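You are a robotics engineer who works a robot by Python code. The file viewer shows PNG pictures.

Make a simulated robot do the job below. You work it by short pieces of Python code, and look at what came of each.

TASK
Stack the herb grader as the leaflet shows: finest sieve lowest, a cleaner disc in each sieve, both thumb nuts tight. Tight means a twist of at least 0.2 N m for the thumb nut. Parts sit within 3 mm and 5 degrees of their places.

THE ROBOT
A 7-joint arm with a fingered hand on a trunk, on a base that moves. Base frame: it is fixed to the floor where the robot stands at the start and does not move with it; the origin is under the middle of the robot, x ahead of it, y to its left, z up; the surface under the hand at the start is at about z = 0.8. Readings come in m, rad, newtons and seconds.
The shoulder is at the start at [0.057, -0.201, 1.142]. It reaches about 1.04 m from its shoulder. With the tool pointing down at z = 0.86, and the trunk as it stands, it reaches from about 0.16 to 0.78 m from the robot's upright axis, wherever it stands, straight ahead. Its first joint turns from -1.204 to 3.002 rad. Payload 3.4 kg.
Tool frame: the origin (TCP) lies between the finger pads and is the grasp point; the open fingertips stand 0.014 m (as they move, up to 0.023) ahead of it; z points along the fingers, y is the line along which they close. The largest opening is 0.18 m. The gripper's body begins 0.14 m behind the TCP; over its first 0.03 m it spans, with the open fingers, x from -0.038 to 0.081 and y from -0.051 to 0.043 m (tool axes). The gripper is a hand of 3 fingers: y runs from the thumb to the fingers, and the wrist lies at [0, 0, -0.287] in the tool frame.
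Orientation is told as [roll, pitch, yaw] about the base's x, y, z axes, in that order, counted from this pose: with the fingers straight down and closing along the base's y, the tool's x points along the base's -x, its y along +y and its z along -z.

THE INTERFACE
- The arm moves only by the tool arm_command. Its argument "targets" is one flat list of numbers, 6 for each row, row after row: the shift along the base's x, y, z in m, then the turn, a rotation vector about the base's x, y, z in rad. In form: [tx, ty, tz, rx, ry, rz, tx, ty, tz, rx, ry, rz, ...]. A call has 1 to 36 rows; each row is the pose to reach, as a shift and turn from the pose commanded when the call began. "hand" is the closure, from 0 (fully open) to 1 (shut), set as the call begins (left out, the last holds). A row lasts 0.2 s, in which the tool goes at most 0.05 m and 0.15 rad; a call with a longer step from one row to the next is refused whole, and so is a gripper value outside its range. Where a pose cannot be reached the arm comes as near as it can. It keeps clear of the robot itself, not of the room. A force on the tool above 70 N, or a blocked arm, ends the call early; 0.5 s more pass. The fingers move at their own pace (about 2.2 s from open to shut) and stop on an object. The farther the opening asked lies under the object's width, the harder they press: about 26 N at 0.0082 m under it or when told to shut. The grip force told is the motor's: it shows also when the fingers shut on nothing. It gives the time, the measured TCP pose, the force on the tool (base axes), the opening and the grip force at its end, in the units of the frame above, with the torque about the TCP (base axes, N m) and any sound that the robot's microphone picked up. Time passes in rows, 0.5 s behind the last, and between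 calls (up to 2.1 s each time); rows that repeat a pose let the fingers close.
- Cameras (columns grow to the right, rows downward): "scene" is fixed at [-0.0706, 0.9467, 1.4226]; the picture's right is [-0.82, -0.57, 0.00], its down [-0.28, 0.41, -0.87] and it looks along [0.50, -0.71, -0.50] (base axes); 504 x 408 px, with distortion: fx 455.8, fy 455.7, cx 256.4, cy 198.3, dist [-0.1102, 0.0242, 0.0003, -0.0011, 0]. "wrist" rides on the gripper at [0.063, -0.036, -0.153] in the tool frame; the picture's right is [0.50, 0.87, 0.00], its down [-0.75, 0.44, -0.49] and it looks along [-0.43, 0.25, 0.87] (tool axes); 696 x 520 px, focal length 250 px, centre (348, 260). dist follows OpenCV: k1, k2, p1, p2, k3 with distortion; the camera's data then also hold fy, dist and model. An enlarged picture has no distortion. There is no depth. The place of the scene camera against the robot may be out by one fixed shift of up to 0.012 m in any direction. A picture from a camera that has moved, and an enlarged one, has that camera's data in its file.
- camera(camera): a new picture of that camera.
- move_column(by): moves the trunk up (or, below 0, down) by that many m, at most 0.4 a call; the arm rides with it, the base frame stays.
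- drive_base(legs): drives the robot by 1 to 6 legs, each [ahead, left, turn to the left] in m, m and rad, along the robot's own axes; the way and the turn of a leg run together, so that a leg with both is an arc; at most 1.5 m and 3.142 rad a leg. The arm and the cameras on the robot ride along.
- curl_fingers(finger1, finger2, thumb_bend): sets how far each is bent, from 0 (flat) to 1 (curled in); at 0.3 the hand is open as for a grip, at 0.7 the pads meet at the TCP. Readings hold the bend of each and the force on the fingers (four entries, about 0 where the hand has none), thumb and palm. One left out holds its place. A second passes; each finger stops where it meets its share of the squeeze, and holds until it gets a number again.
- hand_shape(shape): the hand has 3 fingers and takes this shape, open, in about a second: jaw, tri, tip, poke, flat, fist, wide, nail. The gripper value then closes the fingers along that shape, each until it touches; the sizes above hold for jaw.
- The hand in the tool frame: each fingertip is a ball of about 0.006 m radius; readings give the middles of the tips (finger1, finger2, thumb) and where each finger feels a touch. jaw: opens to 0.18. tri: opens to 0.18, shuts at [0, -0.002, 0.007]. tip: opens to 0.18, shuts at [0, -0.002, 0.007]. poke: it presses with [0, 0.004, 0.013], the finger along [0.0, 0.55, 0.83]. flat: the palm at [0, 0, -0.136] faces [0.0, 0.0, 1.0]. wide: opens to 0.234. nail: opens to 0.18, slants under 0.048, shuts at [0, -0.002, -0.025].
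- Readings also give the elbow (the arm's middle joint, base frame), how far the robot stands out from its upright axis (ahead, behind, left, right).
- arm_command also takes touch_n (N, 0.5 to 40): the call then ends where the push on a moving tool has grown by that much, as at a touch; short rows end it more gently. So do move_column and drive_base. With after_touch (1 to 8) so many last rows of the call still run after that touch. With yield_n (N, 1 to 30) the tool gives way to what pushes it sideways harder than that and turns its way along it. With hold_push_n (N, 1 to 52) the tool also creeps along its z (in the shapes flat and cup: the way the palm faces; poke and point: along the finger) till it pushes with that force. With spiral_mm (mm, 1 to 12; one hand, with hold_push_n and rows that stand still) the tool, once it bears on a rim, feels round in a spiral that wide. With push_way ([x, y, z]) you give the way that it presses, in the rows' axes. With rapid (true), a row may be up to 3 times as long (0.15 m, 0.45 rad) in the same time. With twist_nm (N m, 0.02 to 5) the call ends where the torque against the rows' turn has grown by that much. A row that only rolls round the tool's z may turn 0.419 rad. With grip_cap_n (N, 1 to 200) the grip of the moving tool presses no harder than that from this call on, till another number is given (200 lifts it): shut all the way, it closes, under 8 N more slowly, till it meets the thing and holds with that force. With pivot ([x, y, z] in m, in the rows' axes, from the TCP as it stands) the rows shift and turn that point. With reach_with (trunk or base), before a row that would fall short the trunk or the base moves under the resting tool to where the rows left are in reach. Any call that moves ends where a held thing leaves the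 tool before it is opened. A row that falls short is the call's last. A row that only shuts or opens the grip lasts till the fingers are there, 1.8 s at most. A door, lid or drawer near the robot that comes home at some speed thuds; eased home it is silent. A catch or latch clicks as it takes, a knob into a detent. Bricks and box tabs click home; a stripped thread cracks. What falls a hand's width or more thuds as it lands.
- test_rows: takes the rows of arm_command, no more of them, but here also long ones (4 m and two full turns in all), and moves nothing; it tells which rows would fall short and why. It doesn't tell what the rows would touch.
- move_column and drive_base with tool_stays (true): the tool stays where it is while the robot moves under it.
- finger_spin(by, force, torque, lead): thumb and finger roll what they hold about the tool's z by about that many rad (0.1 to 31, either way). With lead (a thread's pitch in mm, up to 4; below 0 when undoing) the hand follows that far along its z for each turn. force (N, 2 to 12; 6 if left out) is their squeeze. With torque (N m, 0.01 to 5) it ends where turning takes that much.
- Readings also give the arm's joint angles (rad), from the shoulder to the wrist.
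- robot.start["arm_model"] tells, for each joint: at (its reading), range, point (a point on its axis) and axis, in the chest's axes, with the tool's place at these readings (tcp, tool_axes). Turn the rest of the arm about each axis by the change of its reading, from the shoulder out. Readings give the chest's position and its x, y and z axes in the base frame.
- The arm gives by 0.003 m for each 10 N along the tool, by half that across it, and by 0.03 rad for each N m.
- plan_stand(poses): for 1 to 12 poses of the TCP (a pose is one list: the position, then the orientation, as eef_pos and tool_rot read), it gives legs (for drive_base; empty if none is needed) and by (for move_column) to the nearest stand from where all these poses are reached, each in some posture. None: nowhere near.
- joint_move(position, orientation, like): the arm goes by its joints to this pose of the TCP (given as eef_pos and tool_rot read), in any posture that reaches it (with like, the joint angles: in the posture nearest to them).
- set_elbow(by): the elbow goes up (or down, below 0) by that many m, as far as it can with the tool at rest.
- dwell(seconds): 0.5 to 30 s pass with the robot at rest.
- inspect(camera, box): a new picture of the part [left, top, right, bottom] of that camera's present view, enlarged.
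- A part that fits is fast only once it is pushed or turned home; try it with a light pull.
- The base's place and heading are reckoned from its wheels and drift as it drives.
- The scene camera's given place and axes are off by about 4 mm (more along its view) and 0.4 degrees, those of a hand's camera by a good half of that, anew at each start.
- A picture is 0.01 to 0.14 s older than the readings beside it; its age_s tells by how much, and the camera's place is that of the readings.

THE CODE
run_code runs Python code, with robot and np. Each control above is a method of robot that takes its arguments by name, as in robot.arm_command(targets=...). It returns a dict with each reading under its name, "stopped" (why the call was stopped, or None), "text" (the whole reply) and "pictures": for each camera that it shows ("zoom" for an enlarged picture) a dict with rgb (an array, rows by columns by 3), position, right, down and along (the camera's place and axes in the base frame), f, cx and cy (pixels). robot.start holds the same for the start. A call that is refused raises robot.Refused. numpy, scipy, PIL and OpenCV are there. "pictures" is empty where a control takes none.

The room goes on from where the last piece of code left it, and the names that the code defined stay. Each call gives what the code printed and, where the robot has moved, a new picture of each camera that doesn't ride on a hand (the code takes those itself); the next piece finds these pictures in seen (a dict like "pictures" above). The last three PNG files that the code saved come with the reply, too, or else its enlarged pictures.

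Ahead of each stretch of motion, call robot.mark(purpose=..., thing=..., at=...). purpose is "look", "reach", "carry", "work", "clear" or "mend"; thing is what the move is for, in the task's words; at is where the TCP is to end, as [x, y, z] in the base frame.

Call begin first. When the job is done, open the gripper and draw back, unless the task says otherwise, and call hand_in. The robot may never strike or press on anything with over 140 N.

Request:
begin()

```text
The code runs in /workdir/runs/start0.
t: 0.0
eef_pos: [0.4253, -0.0976, 1.1338]
tool_rot: [0.002, -0.001, 0.001]
force: [0.2, -0.5, -0.2]
moment: [-0.01, 0.01, -0.02]
gripper_width: 0.1798
gripper_force: 0.2
shape: jaw
bend: [0.3, 0.3, 0.3]
finger forces: [0.0, 0.0, 0.1, 0.0, 0.0, 0.0]
fingertips: [[0.0829, 0.0481, 0.0068], [-0.0829, 0.0474, 0.0073], [0.0009, -0.0966, 0.0075]]
joint angles: [2.04, 0.639, -1.253, 1.768, -1.164, 2.009, 2.836]
elbow: [0.3622, -0.4055, 1.2628]
trunk travel left (down, up): [-0.25, 0.292]
robot x, y, heading: [0.0007, 0.0023, 0.0]
stands out: [0.538, 0.255, 0.238, 0.49]
chest position: [0.04, -0.0042, 1.1441]
chest axes: [[0.9919, 0.0005, -0.1271], [0.0, 1.0, 0.0037], [0.1271, -0.0036, 0.9919]]
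at 0 s; pictures: scene
```

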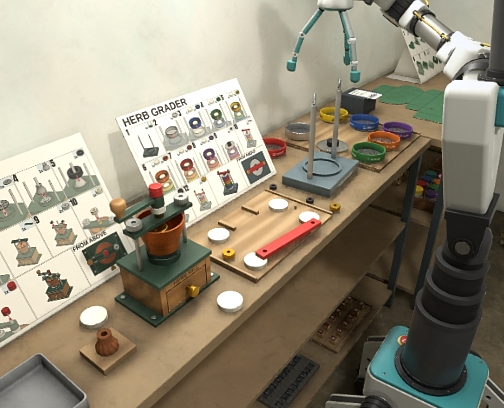

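```python
from PIL import Image
import os
print(robot.start.keys())
def save(p,name,scale=1):
    im=Image.fromarray(np.asarray(p['rgb']).astype(np.uint8))
    if scale!=1: im=im.resize((int(im.width*scale),int(im.height*scale)),Image.LANCZOS)
    im.save(name)
r=robot.inspect(camera='scene',box=[110,70,285,225]); p=r['pictures']['zoom']; print(p['rgb'].shape, {k:v for k,v in p.items() if k!='rgb'}); save(p,'a.png')
r=robot.inspect(camera='scene',box=[255,70,435,205]); p=r['pictures']['zoom']; save(p,'b.png')
r=robot.camera(camera='wrist'); p=r['pictures']['wrist']; save(p,'c.png');print({k:v for k,v in p.items() if k!='rgb'})
```

```text
dict_keys(['stopped', 'text', 't', 'eef_pos', 'tool_rot', 'force', 'moment', 'gripper_width', 'gripper_force', 'shape', 'bend', 'finger forces', 'fingertips', 'joint angles', 'elbow', 'trunk travel left (down, up)', 'robot x, y, heading', 'stands out', 'chest position', 'chest axes', 'pictures', 'arm_model'])
(408, 504, 3) {'position': array([-0.0706,  0.9467,  1.4226]), 'right': array([-0.8193, -0.5733,  0.    ]), 'down': array([-0.2843,  0.4063, -0.8684]), 'along': array([ 0.4978, -0.7115, -0.4959]), 'f': 1178.4, 'cx': 407.4, 'cy': 338.4, 'age_s': 0.041}
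{'position': array([ 0.364 , -0.1342,  1.2868]), 'right': array([-0.499 ,  0.8666,  0.0021]), 'down': array([0.755 , 0.4336, 0.4917]), 'along': array([ 0.4252,  0.247 , -0.8707]), 'f': 250.2, 'cx': 348.0, 'cy': 260.0, 'age_s': 0.053}
at 0 s; pictures: a.png, b.png, c.png
```

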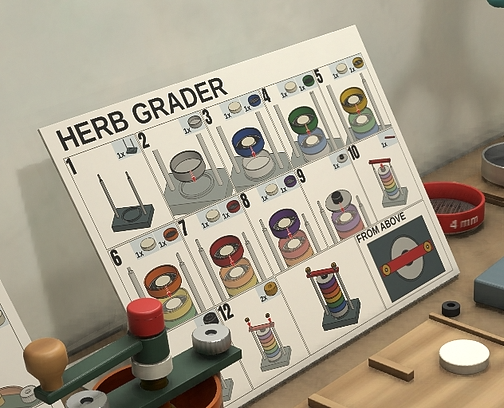

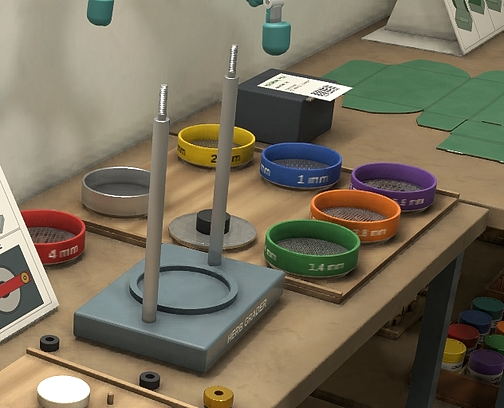

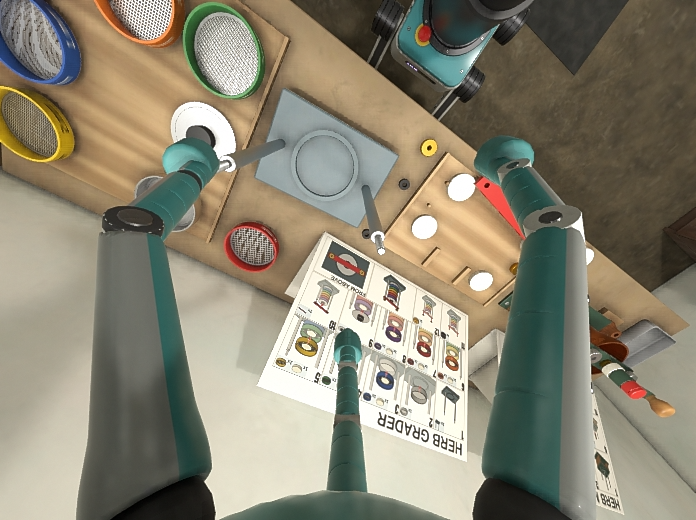

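```python
def zoom(cam,box,name,scale=1):
    r=robot.inspect(camera=cam,box=[int(b) for b in box]); p=r['pictures']['zoom']; save(p,name,scale); return p
zoom('scene',[125,95,209,163],'a.png',2)
zoom('scene',[180,80,264,148],'b.png',2)
zoom('scene',[135,135,219,203],'c.png',2)
```

```text
at 0 s; pictures: a.png, b.png, c.png
```

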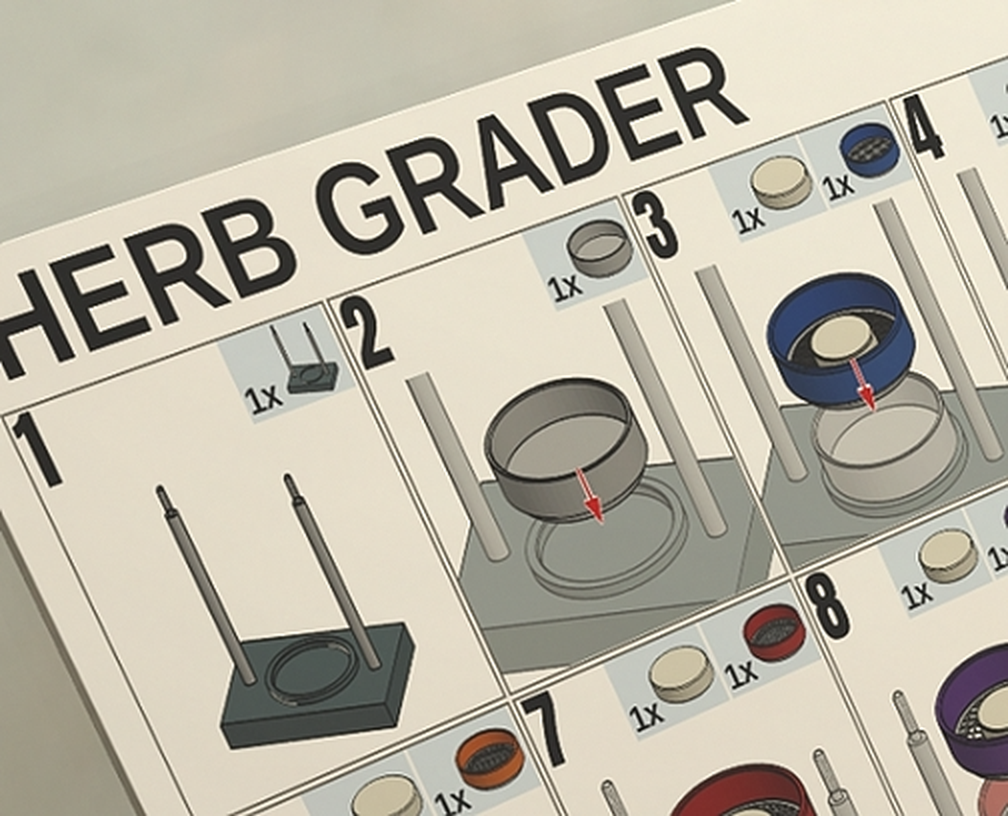

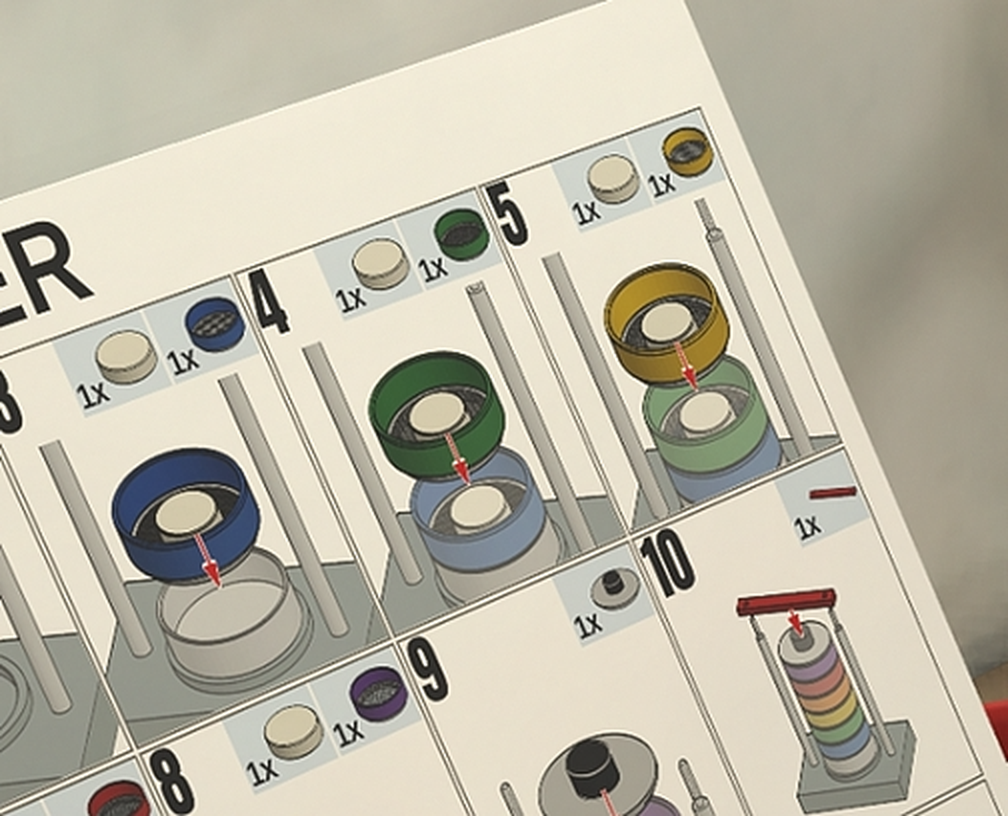

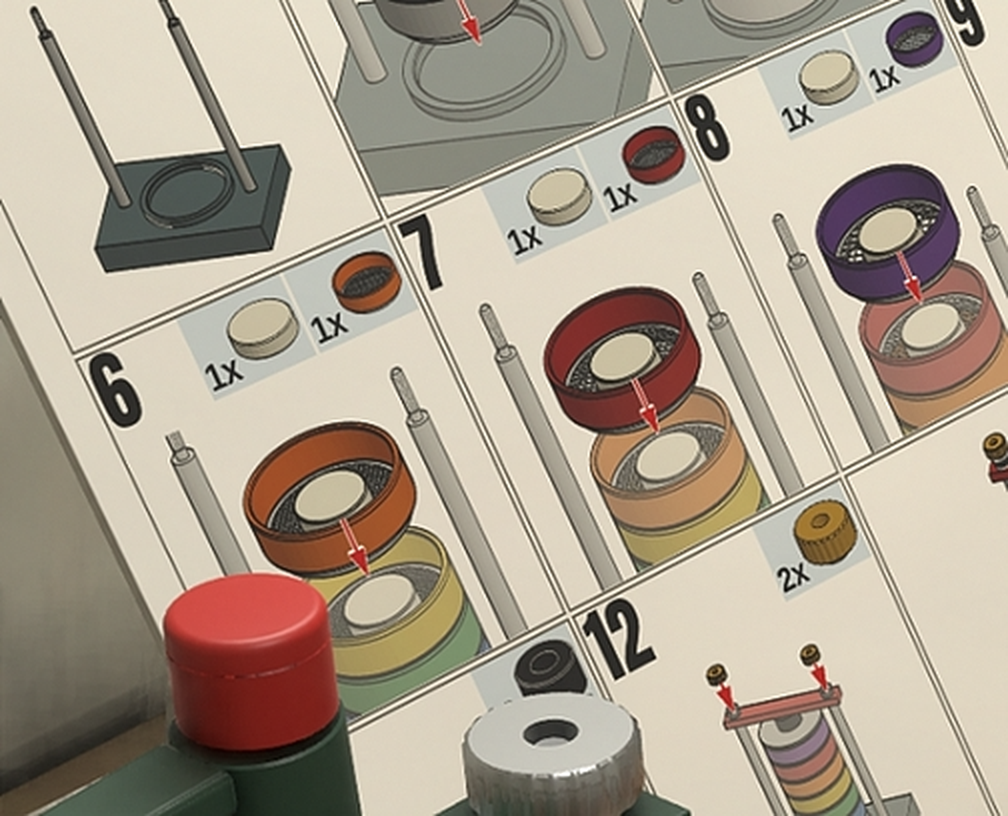

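```python
zoom('scene',[195,115,279,183],'a.png',2)
zoom('scene',[170,150,254,218],'b.png',2)
zoom('scene',[195,180,355,315],'c.png',2)
```

```text
at 0 s; pictures: a.png, b.png, c.png
```

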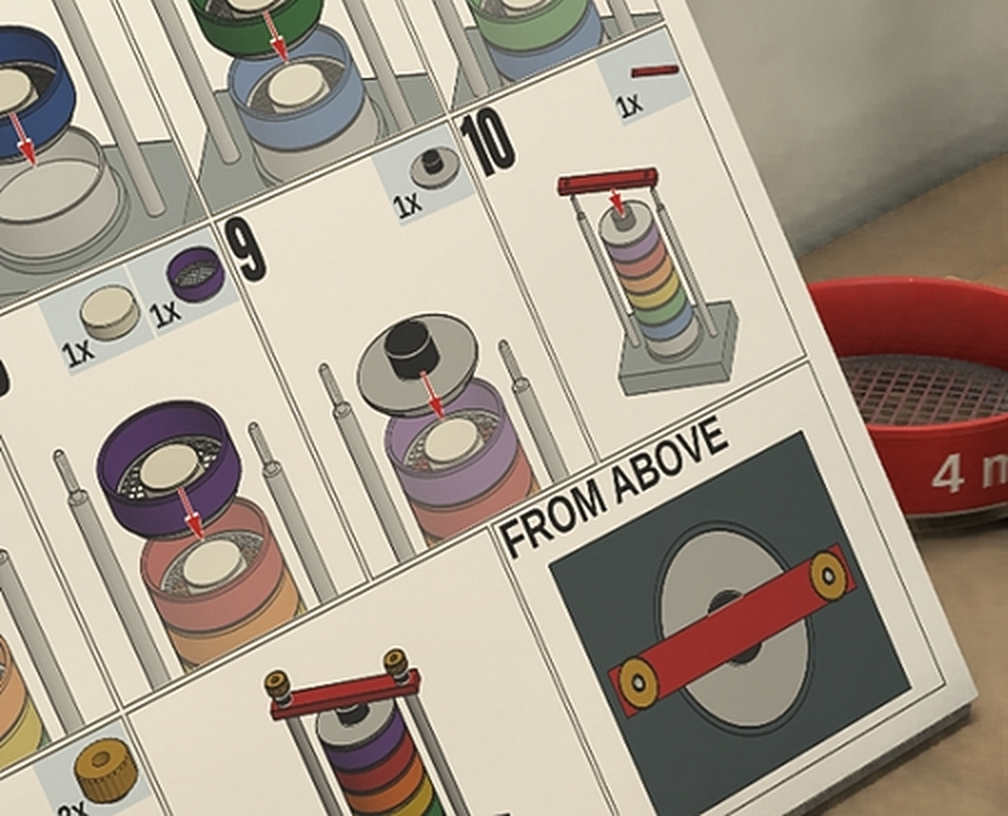

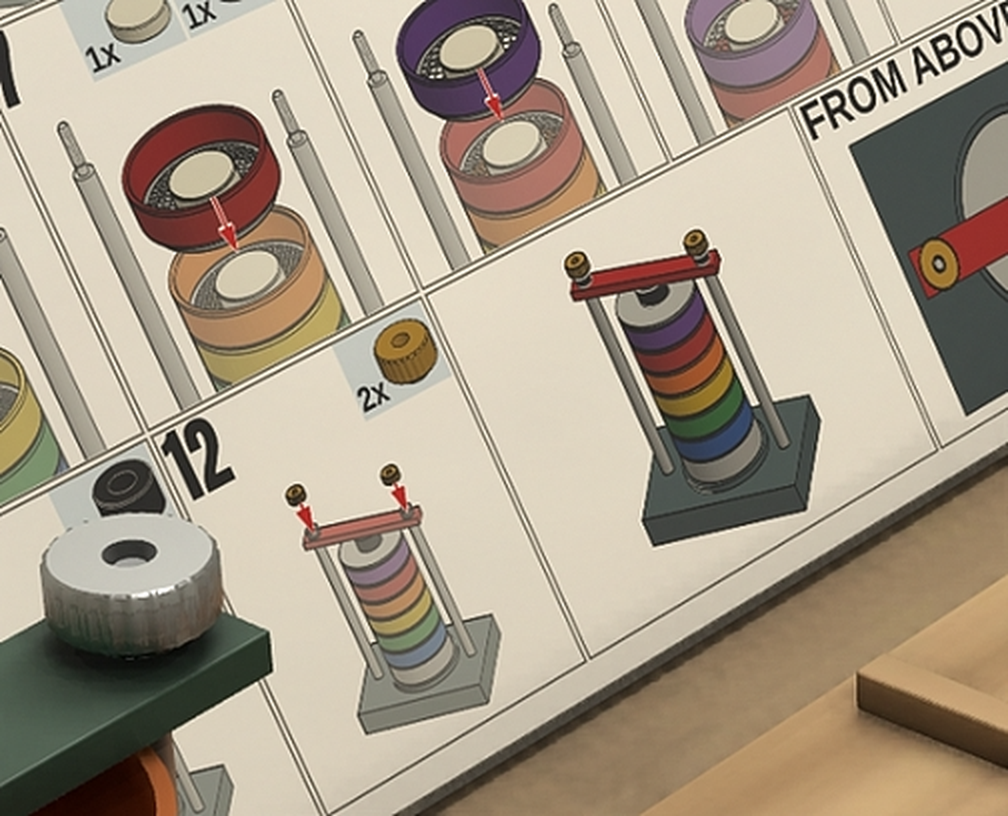

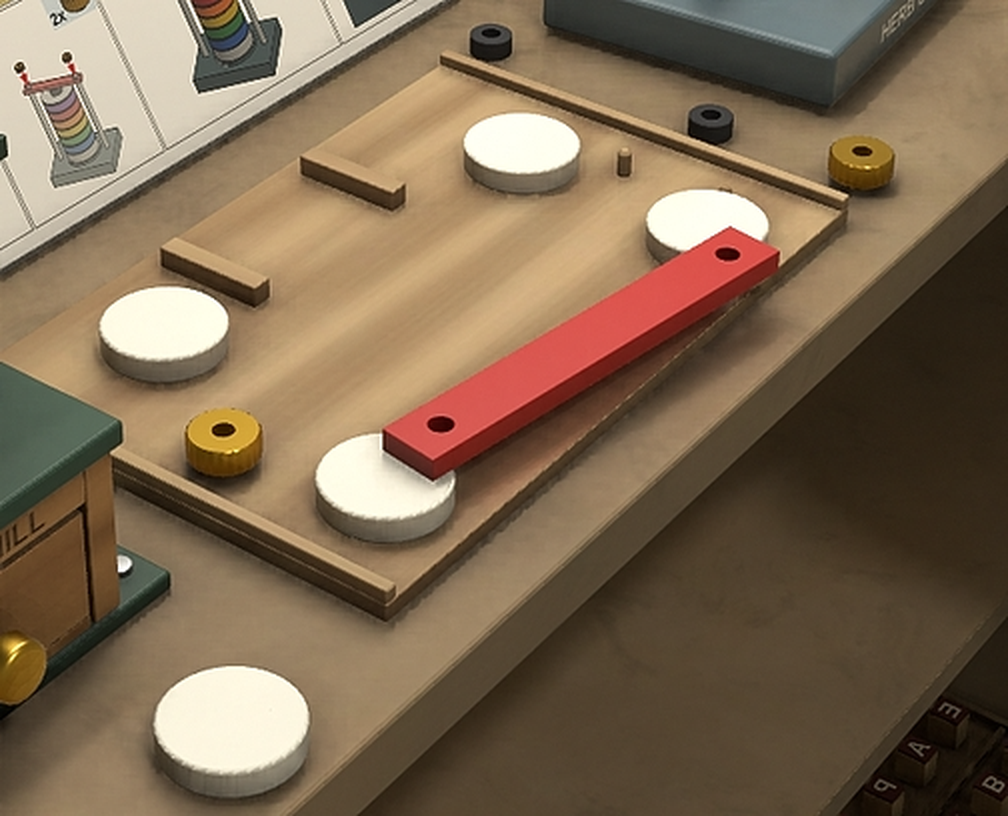

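```python
p=zoom('wrist',[255,225,485,465],'a.png',1.5)
Image.open('a.png').rotate(180).save('a.png')
p=zoom('wrist',[390,270,480,360],'b.png',1.5)
Image.open('b.png').rotate(180).save('b.png')
p=zoom('scene',[60,255,260,408],'c.png',2)
```

```text
at 0 s; pictures: a.png, b.png, c.png
```

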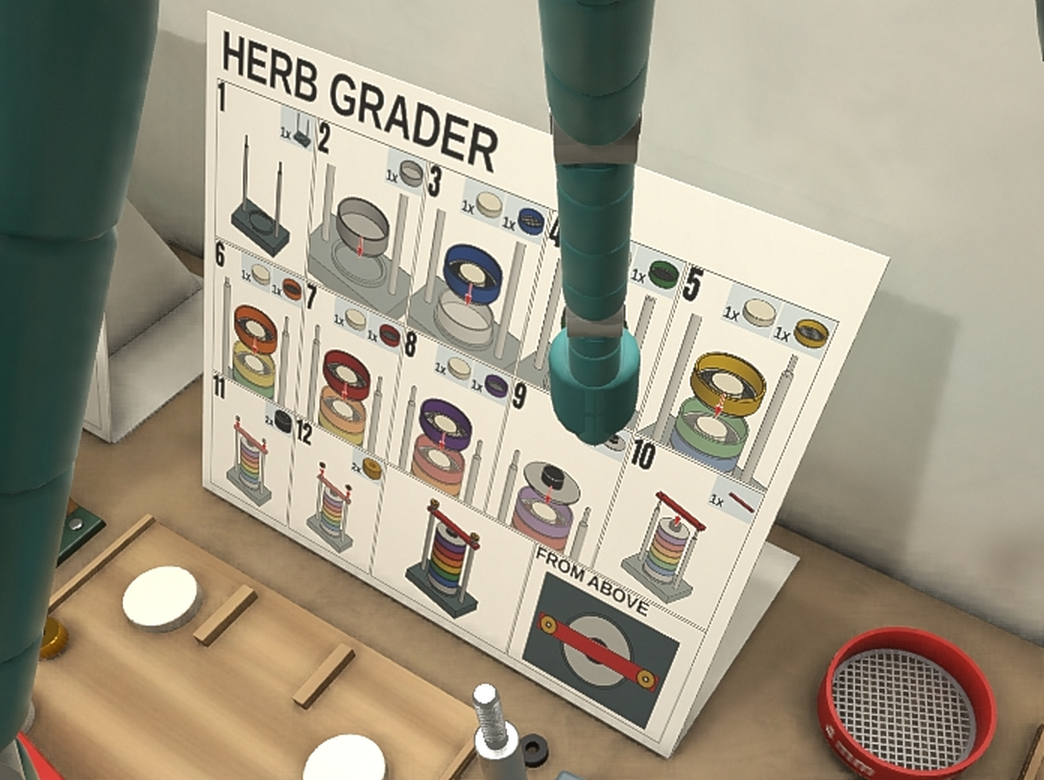

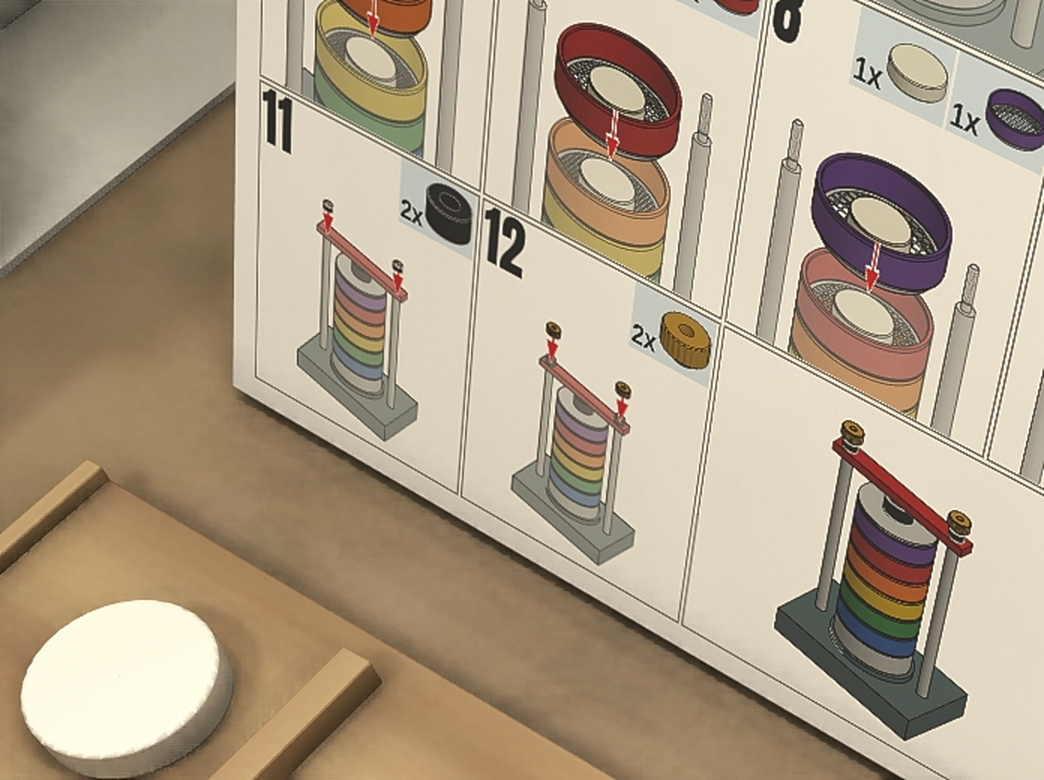

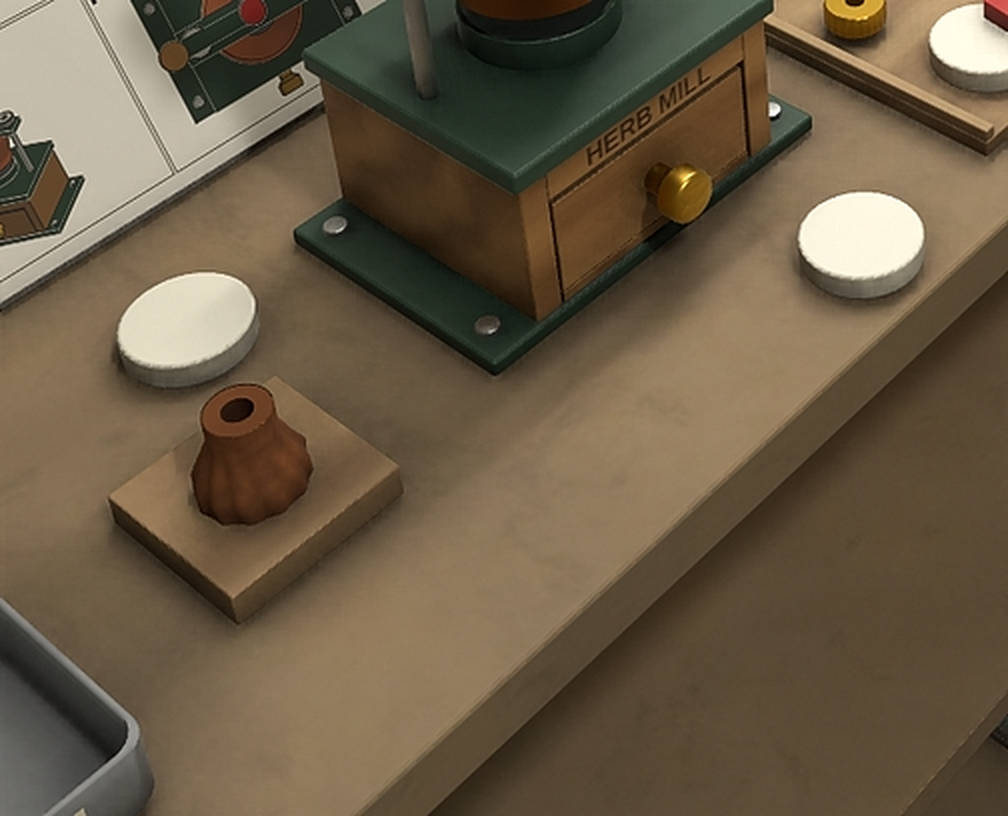

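```python
import cv2
def ray(p,u,v):
    x=(u-p['cx'])/p['f']; y=(v-p['cy'])/p.get('fy',p['f'])
    if 'dist' in p and p['dist'] is not None:
        K=np.array([[p['f'],0,p['cx']],[0,p.get('fy',p['f']),p['cy']],[0,0,1.]])
        x,y=cv2.undistortPoints(np.array([[[u,v]]],float),K,np.array(p['dist'],float))[0,0]
    d=np.array(p['along'])+x*np.array(p['right'])+y*np.array(p['down'])
    return np.array(p['position']),d/np.linalg.norm(d)
def onz(p,u,v,z):
    o,d=ray(p,u,v); return o+d*(z-o[2])/d[2]
def tri(*obs):
    A=np.zeros((3,3));b=np.zeros(3);rs=[]
    for p,u,v in obs:
        o,d=ray(p,u,v);M=np.eye(3)-np.outer(d,d);A+=M;b+=M@o;rs.append((o,M))
    X=np.linalg.solve(A,b); return X,[round(float(np.linalg.norm(M@(X-o))),4) for o,M in rs]
def proj(p,X):
    X=np.atleast_2d(X)-np.array(p['position']); z=X@np.array(p['along']); x=X@np.array(p['right'])/z; y=X@np.array(p['down'])/z
    if 'dist' in p and p['dist'] is not None:
        k1,k2,p1,p2,k3=p['dist']; r2=x*x+y*y; s=1+k1*r2+k2*r2*r2+k3*r2**3
        x,y=x*s+2*p1*x*y+p2*(r2+2*x*x), y*s+p1*(r2+2*y*y)+2*p2*x*y
    return np.stack([p['cx']+p['f']*x,p['cy']+p.get('fy',p['f'])*y],1)
S0=robot.start['pictures']['scene']; print({k:v for k,v in S0.items() if k!='rgb'})
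W0=robot.camera(camera='wrist')['pictures']['wrist']
wa=zoom('wrist',[0,0,280,210],'a.png',1.5)
wb=zoom('wrist',[215,80,455,280],'b.png',1.5)
sa=zoom('scene',[255,95,420,200],'c.png',2)
print(robot.start['arm_model'])
```

```text
{'position': array([-0.0706,  0.9467,  1.4226]), 'right': array([-0.8193, -0.5733,  0.    ]), 'down': array([-0.2843,  0.4063, -0.8684]), 'along': array([ 0.4978, -0.7115, -0.4959]), 'f': 455.8, 'cx': 256.4, 'cy': 198.3, 'fy': 455.7, 'dist': array([-0.1102,  0.0242,  0.0003, -0.0011,  0.    ]), 'model': 'radial', 'age_s': 0.041}
{'at': [2.04046, 0.63879, -1.25315, 1.76802, -1.16344, 2.00957, 2.83668], 'range': [[-1.15192, 2.96706], [-0.40143, 2.56563], [-2.56563, 2.56563], [0.03491, 2.51327], [-2.86234, 2.86234], [-2.00713, 2.00713], [-3.00197, 3.00197]], 'point': [[0.0158, -0.1218, 0.0007], [0.0158, -0.1968, 0.0009], [0.0982, -0.2655, 0.0434], [0.3022, -0.4013, 0.1597], [0.3514, -0.3168, 0.2259], [0.3407, -0.0876, 0.3265], [0.3478, -0.088, 0.272]], 'axis': [[-0.0005, -1.0, 0.0036], [0.4559, -0.0035, -0.89], [0.7142, -0.5953, 0.3681], [-0.5989, -0.2477, 0.7615], [0.2151, 0.8662, 0.4509], [-0.9455, 0.3002, -0.1257], [0.1297, -0.0064, -0.9915]], 'slides': [False, False, False, False, False, False, False], 'tcp': [0.3779, -0.0895, 0.0417], 'tool_axes': [[-0.9915, 0.0001, -0.1297], [0.0009, 1.0, -0.0064], [0.1297, -0.0064, -0.9915]]}
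at 0 s; pictures: a.png, b.png, c.png
```

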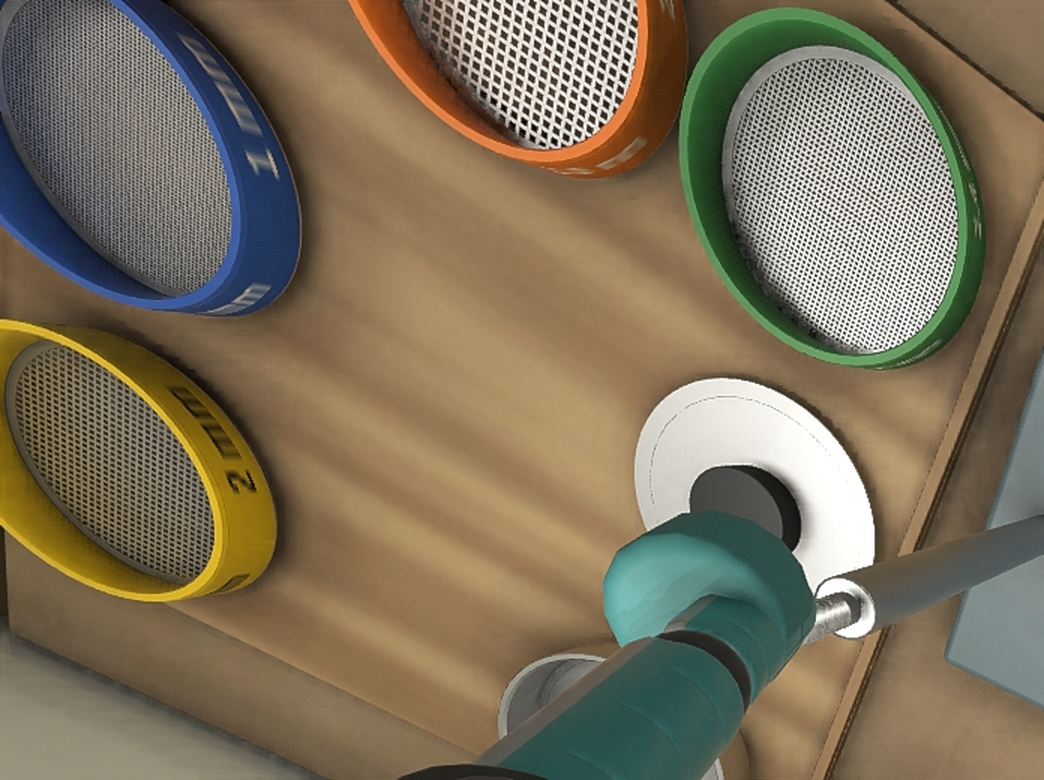

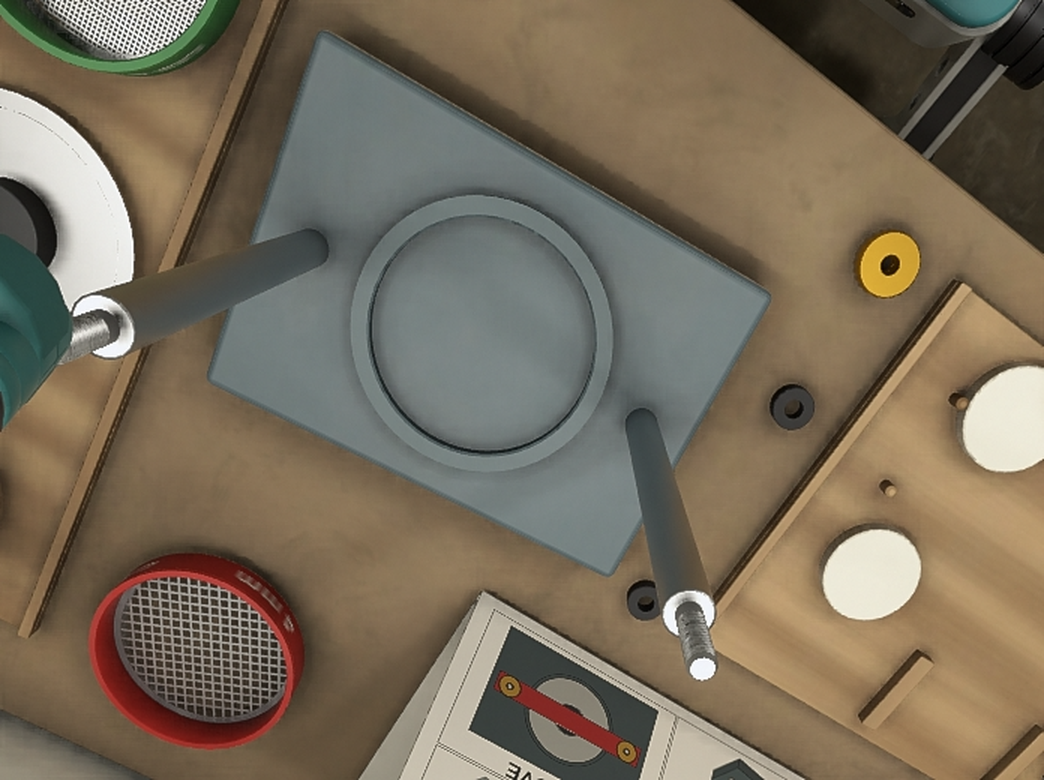

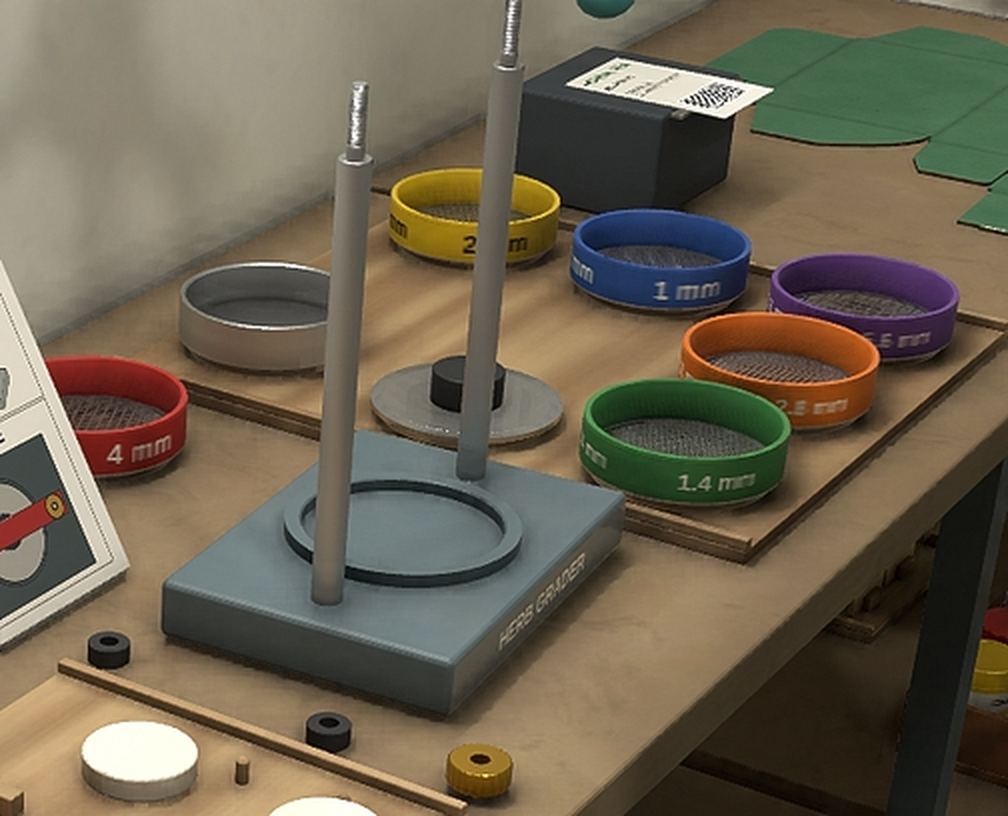

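```python
def sc(p,s):
    q=dict(p); q['f']=p['f']*s; q['cx']=(p['cx']+.5)*s-.5; q['cy']=(p['cy']+.5)*s-.5
    if 'fy' in p: q['fy']=p['fy']*s
    im=Image.fromarray(np.asarray(p['rgb']).astype(np.uint8)); q['rgb']=np.array(im.resize((int(im.width*s),int(im.height*s)),Image.LANCZOS))
    return q
def zoom(cam,box,name=None,scale=1):
    r=robot.inspect(camera=cam,box=[int(b) for b in box]); p=sc(r['pictures']['zoom'],scale)
    if name: save(p,name)
    return p
np.set_printoptions(precision=4,suppress=True)
wa=sc(wa,1.5);wb=sc(wb,1.5);sa=sc(sa,2)
pts={'postL top':((702,668),(360,85)),'postL shoulder':((689,611),(355,159)),'postR shoulder':((103,326),(509,66)),
'ring c':((482,332),(403,525)),'nut1':((890,264),(480,759)),'sp1':((793,408),(329,722)),'sp2':((646,600),(109,642)),
'disc':((872,573),(140,750)),'peg':((888,489),(242,761)),'corner fl':((771,296),(453,664)),'corner bl':((611,575),(163,585)),'corner fr':((324,31),(626,493)),'red':((193,659),(98,395))}
for k,(a,b) in pts.items(): print(k,*tri((wb,*a),(sa,*b)))
```

```text
postL top [ 0.4447 -0.0535  1.0867] [0.0056, 0.0056]
postL shoulder [ 0.4444 -0.0534  1.0552] [0.0058, 0.0058]
postR shoulder [ 0.4484 -0.2053  1.0594] [0.0042, 0.0042]
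ring c [ 0.4456 -0.1313  0.8544] [0.0062, 0.0062]
nut1 [0.3358 0.0073 0.8295] [0.004, 0.004]
sp1 [0.4071 0.0093 0.8244] [0.0048, 0.0048]
sp2 [0.5258 0.0025 0.8233] [0.0066, 0.0066]
disc [0.4535 0.09   0.8321] [0.006, 0.006]
peg [0.4153 0.0699 0.8306] [0.0054, 0.0054]
corner fl [ 0.3713 -0.0335  0.8464] [0.0036, 0.0036]
corner bl [ 0.5153 -0.0257  0.8447] [0.006, 0.006]
corner fr [ 0.3783 -0.2309  0.8528] [0.0027, 0.0027]
red [ 0.6581 -0.1867  0.8488] [0.0059, 0.0059]
at 0 s; pictures: none, as the robot has not moved
```

```python
sh=zoom('scene',[270,0,380,89],'a.png',2)
wc=zoom('wrist',[400,120,640,300],'b.png',1.5)
wd=zoom('wrist',[480,230,696,430],'c.png',1.5)
for k,uv in {'disc far':(93,316),'disc edge':(230,300),'d tray1':(219,235),'d tray2':(256,261),'d3':(310,217),'d4':(278,204),'nut2':(229,252),'green':(369,147),'orange':(384,136),'purple':(398,126),'blue':(364,118),'yellow':(333,111),'pan':(298,127),'lid':(333,146)}.items():
    print(k,onz(S0,*uv,0.835))
```

```text
disc far [0.5151 0.6267 0.835 ]
disc edge [0.3391 0.4474 0.835 ]
d tray1 [0.4923 0.2909 0.835 ]
d tray2 [0.3678 0.3215 0.835 ]
d3 [0.36  0.104 0.835]
d4 [0.4574 0.0961 0.835 ]
nut2 [0.4337 0.329  0.835 ]
green [ 0.4114 -0.3854  0.835 ]
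orange [ 0.4064 -0.5077  0.835 ]
purple [ 0.4001 -0.6335  0.835 ]
blue [ 0.5371 -0.6384  0.835 ]
yellow [ 0.6703 -0.6413  0.835 ]
pan [ 0.6933 -0.4065  0.835 ]
lid [ 0.5117 -0.3232  0.835 ]
at 0 s; pictures: a.png, b.png, c.png
```

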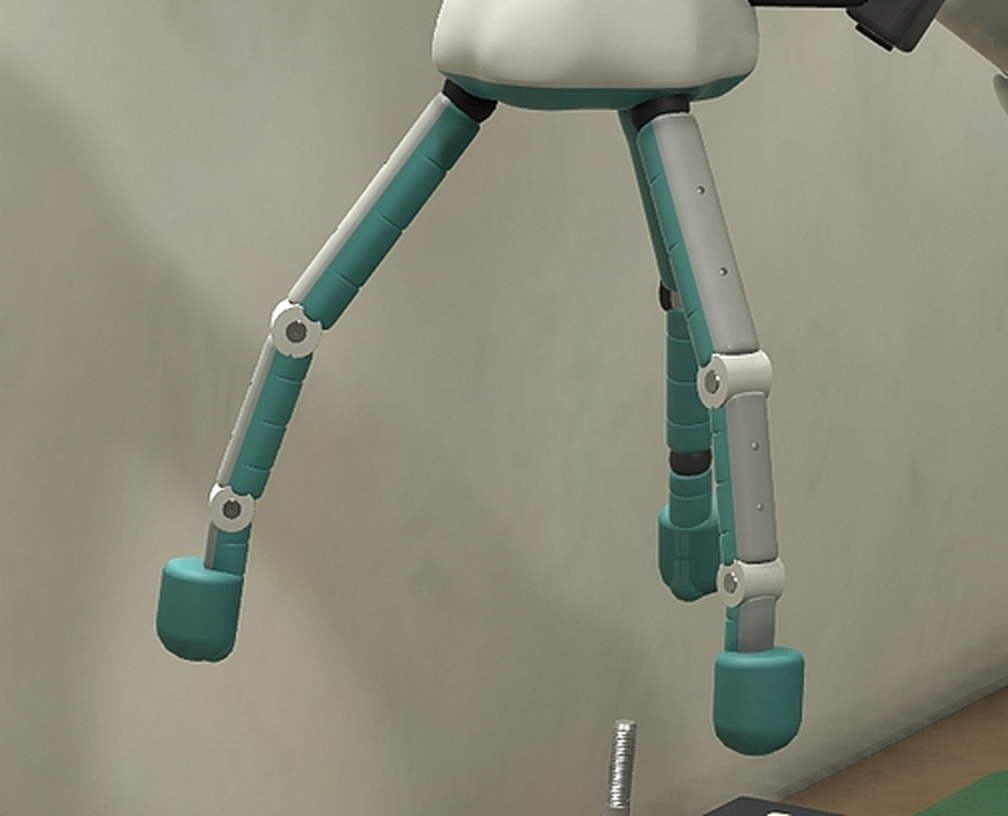

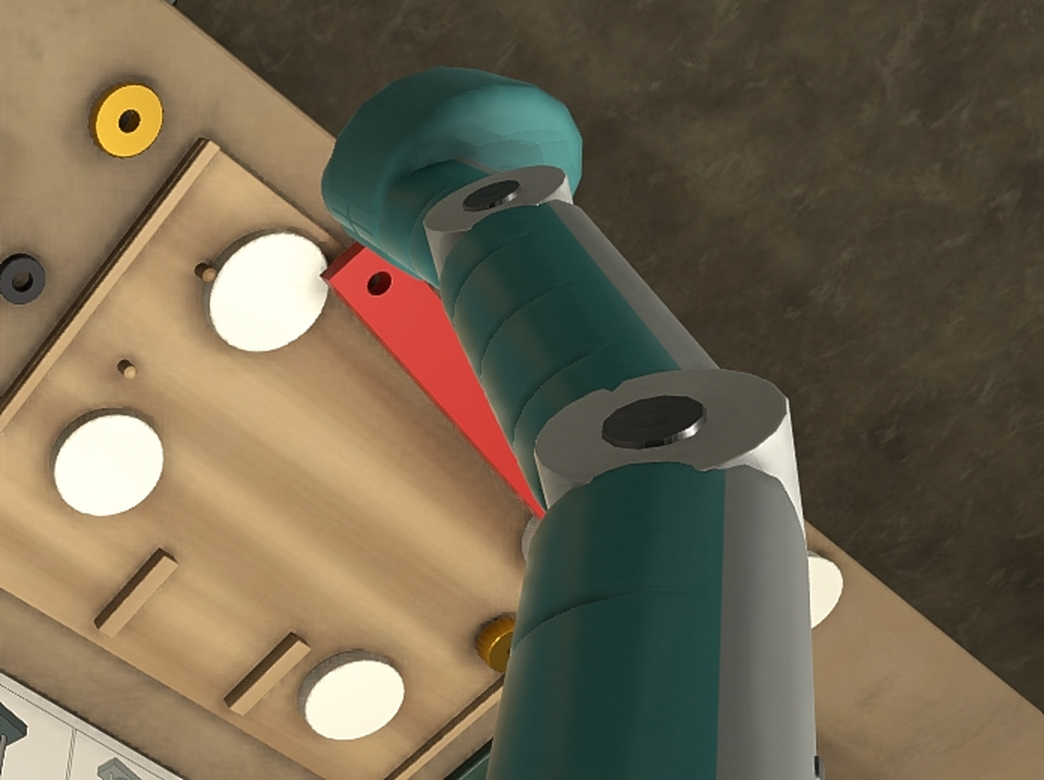

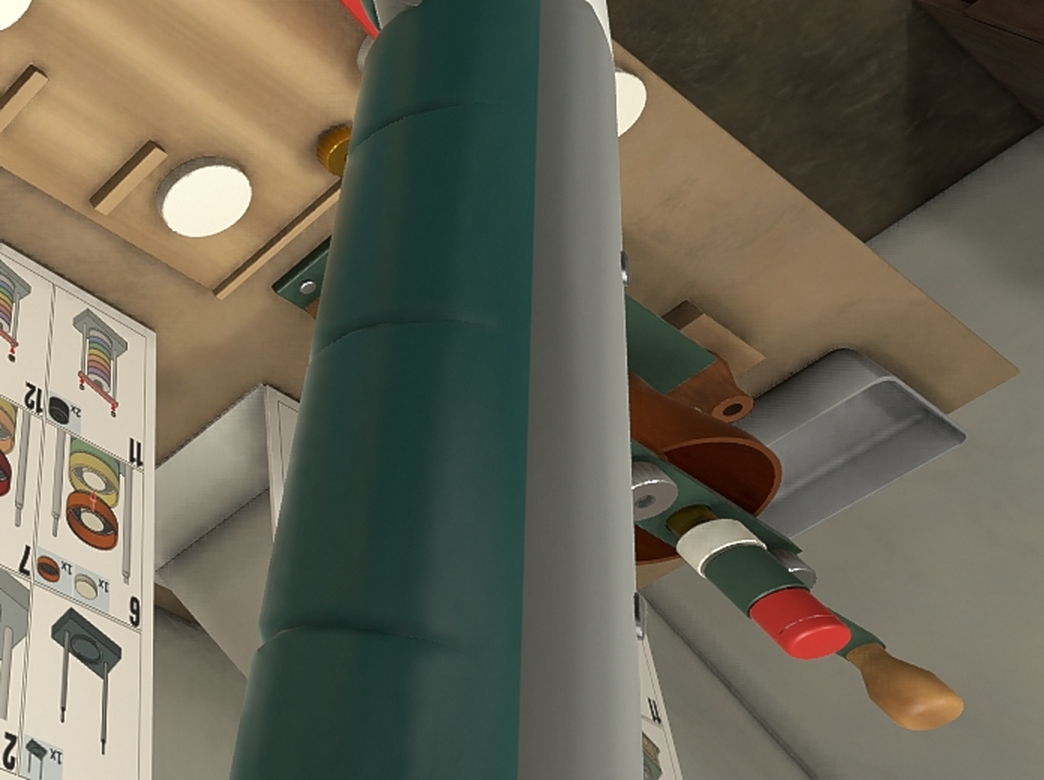

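```python
from scipy.spatial.transform import Rotation as Rot
from PIL import ImageDraw
R0=np.diag([-1.,1,-1])
def Rtool(rpy): return Rot.from_euler('xyz',rpy).as_matrix()@R0
st=robot.start
T=np.array(st['eef_pos']);R=Rtool(st['tool_rot'])
tips=T+np.array(st['fingertips'])@R.T
print(tips)
def overlay(p,name,pts=(),curves=(),col=(255,0,255)):
    im=Image.fromarray(np.asarray(p['rgb']).astype(np.uint8)); d=ImageDraw.Draw(im)
    for X in pts:
        u,v=proj(p,X)[0]; d.line([u-5,v,u+5,v],fill=col); d.line([u,v-5,u,v+5],fill=col)
    for C in curves:
        for u,v in proj(p,C): d.ellipse([u-1,v-1,u+1,v+1],fill=col)
    im.save(name)
overlay(sh,'a.png',pts=list(tips)+[T+R@np.array([.063,-.036,-.153])])
print(proj(sh,tips))
w1=zoom('wrist',[130,110,250,200],None,1); w2=zoom('wrist',[445,110,565,200],None,1); w3=zoom('wrist',[288,300,408,390],None,1)
for i,w in enumerate([w1,w2,w3]): overlay(w,f't{i}.png',pts=list(tips)); print(proj(w,tips))
ims=[Image.open(f't{i}.png') for i in range(3)]
M=Image.new('RGB',(696*2,520*2)); M.paste(ims[0],(0,0));M.paste(ims[1],(696,0));M.paste(ims[2],(0,520)); M.save('b.png')
for i in range(3): os.remove(f't{i}.png')
```

```text
[[ 0.3424 -0.0496  1.127 ]
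 [ 0.5082 -0.0501  1.1267]
 [ 0.4245 -0.1942  1.1261]]
[[758.4842 782.3158]
 [228.6989 691.7973]
 [706.0096 634.3872]]
[[2064.0603  308.8248]
 [1264.8605 1301.1783]
 [ 470.1092  297.9707]]
[[  244.0603   308.8248]
 [ -555.1395  1301.1783]
 [-1349.8908   297.9707]]
[[1151.1603 -788.9752]
 [ 351.9605  203.3783]
 [-442.7908 -799.8293]]
at 0 s; pictures: a.png, b.png
```

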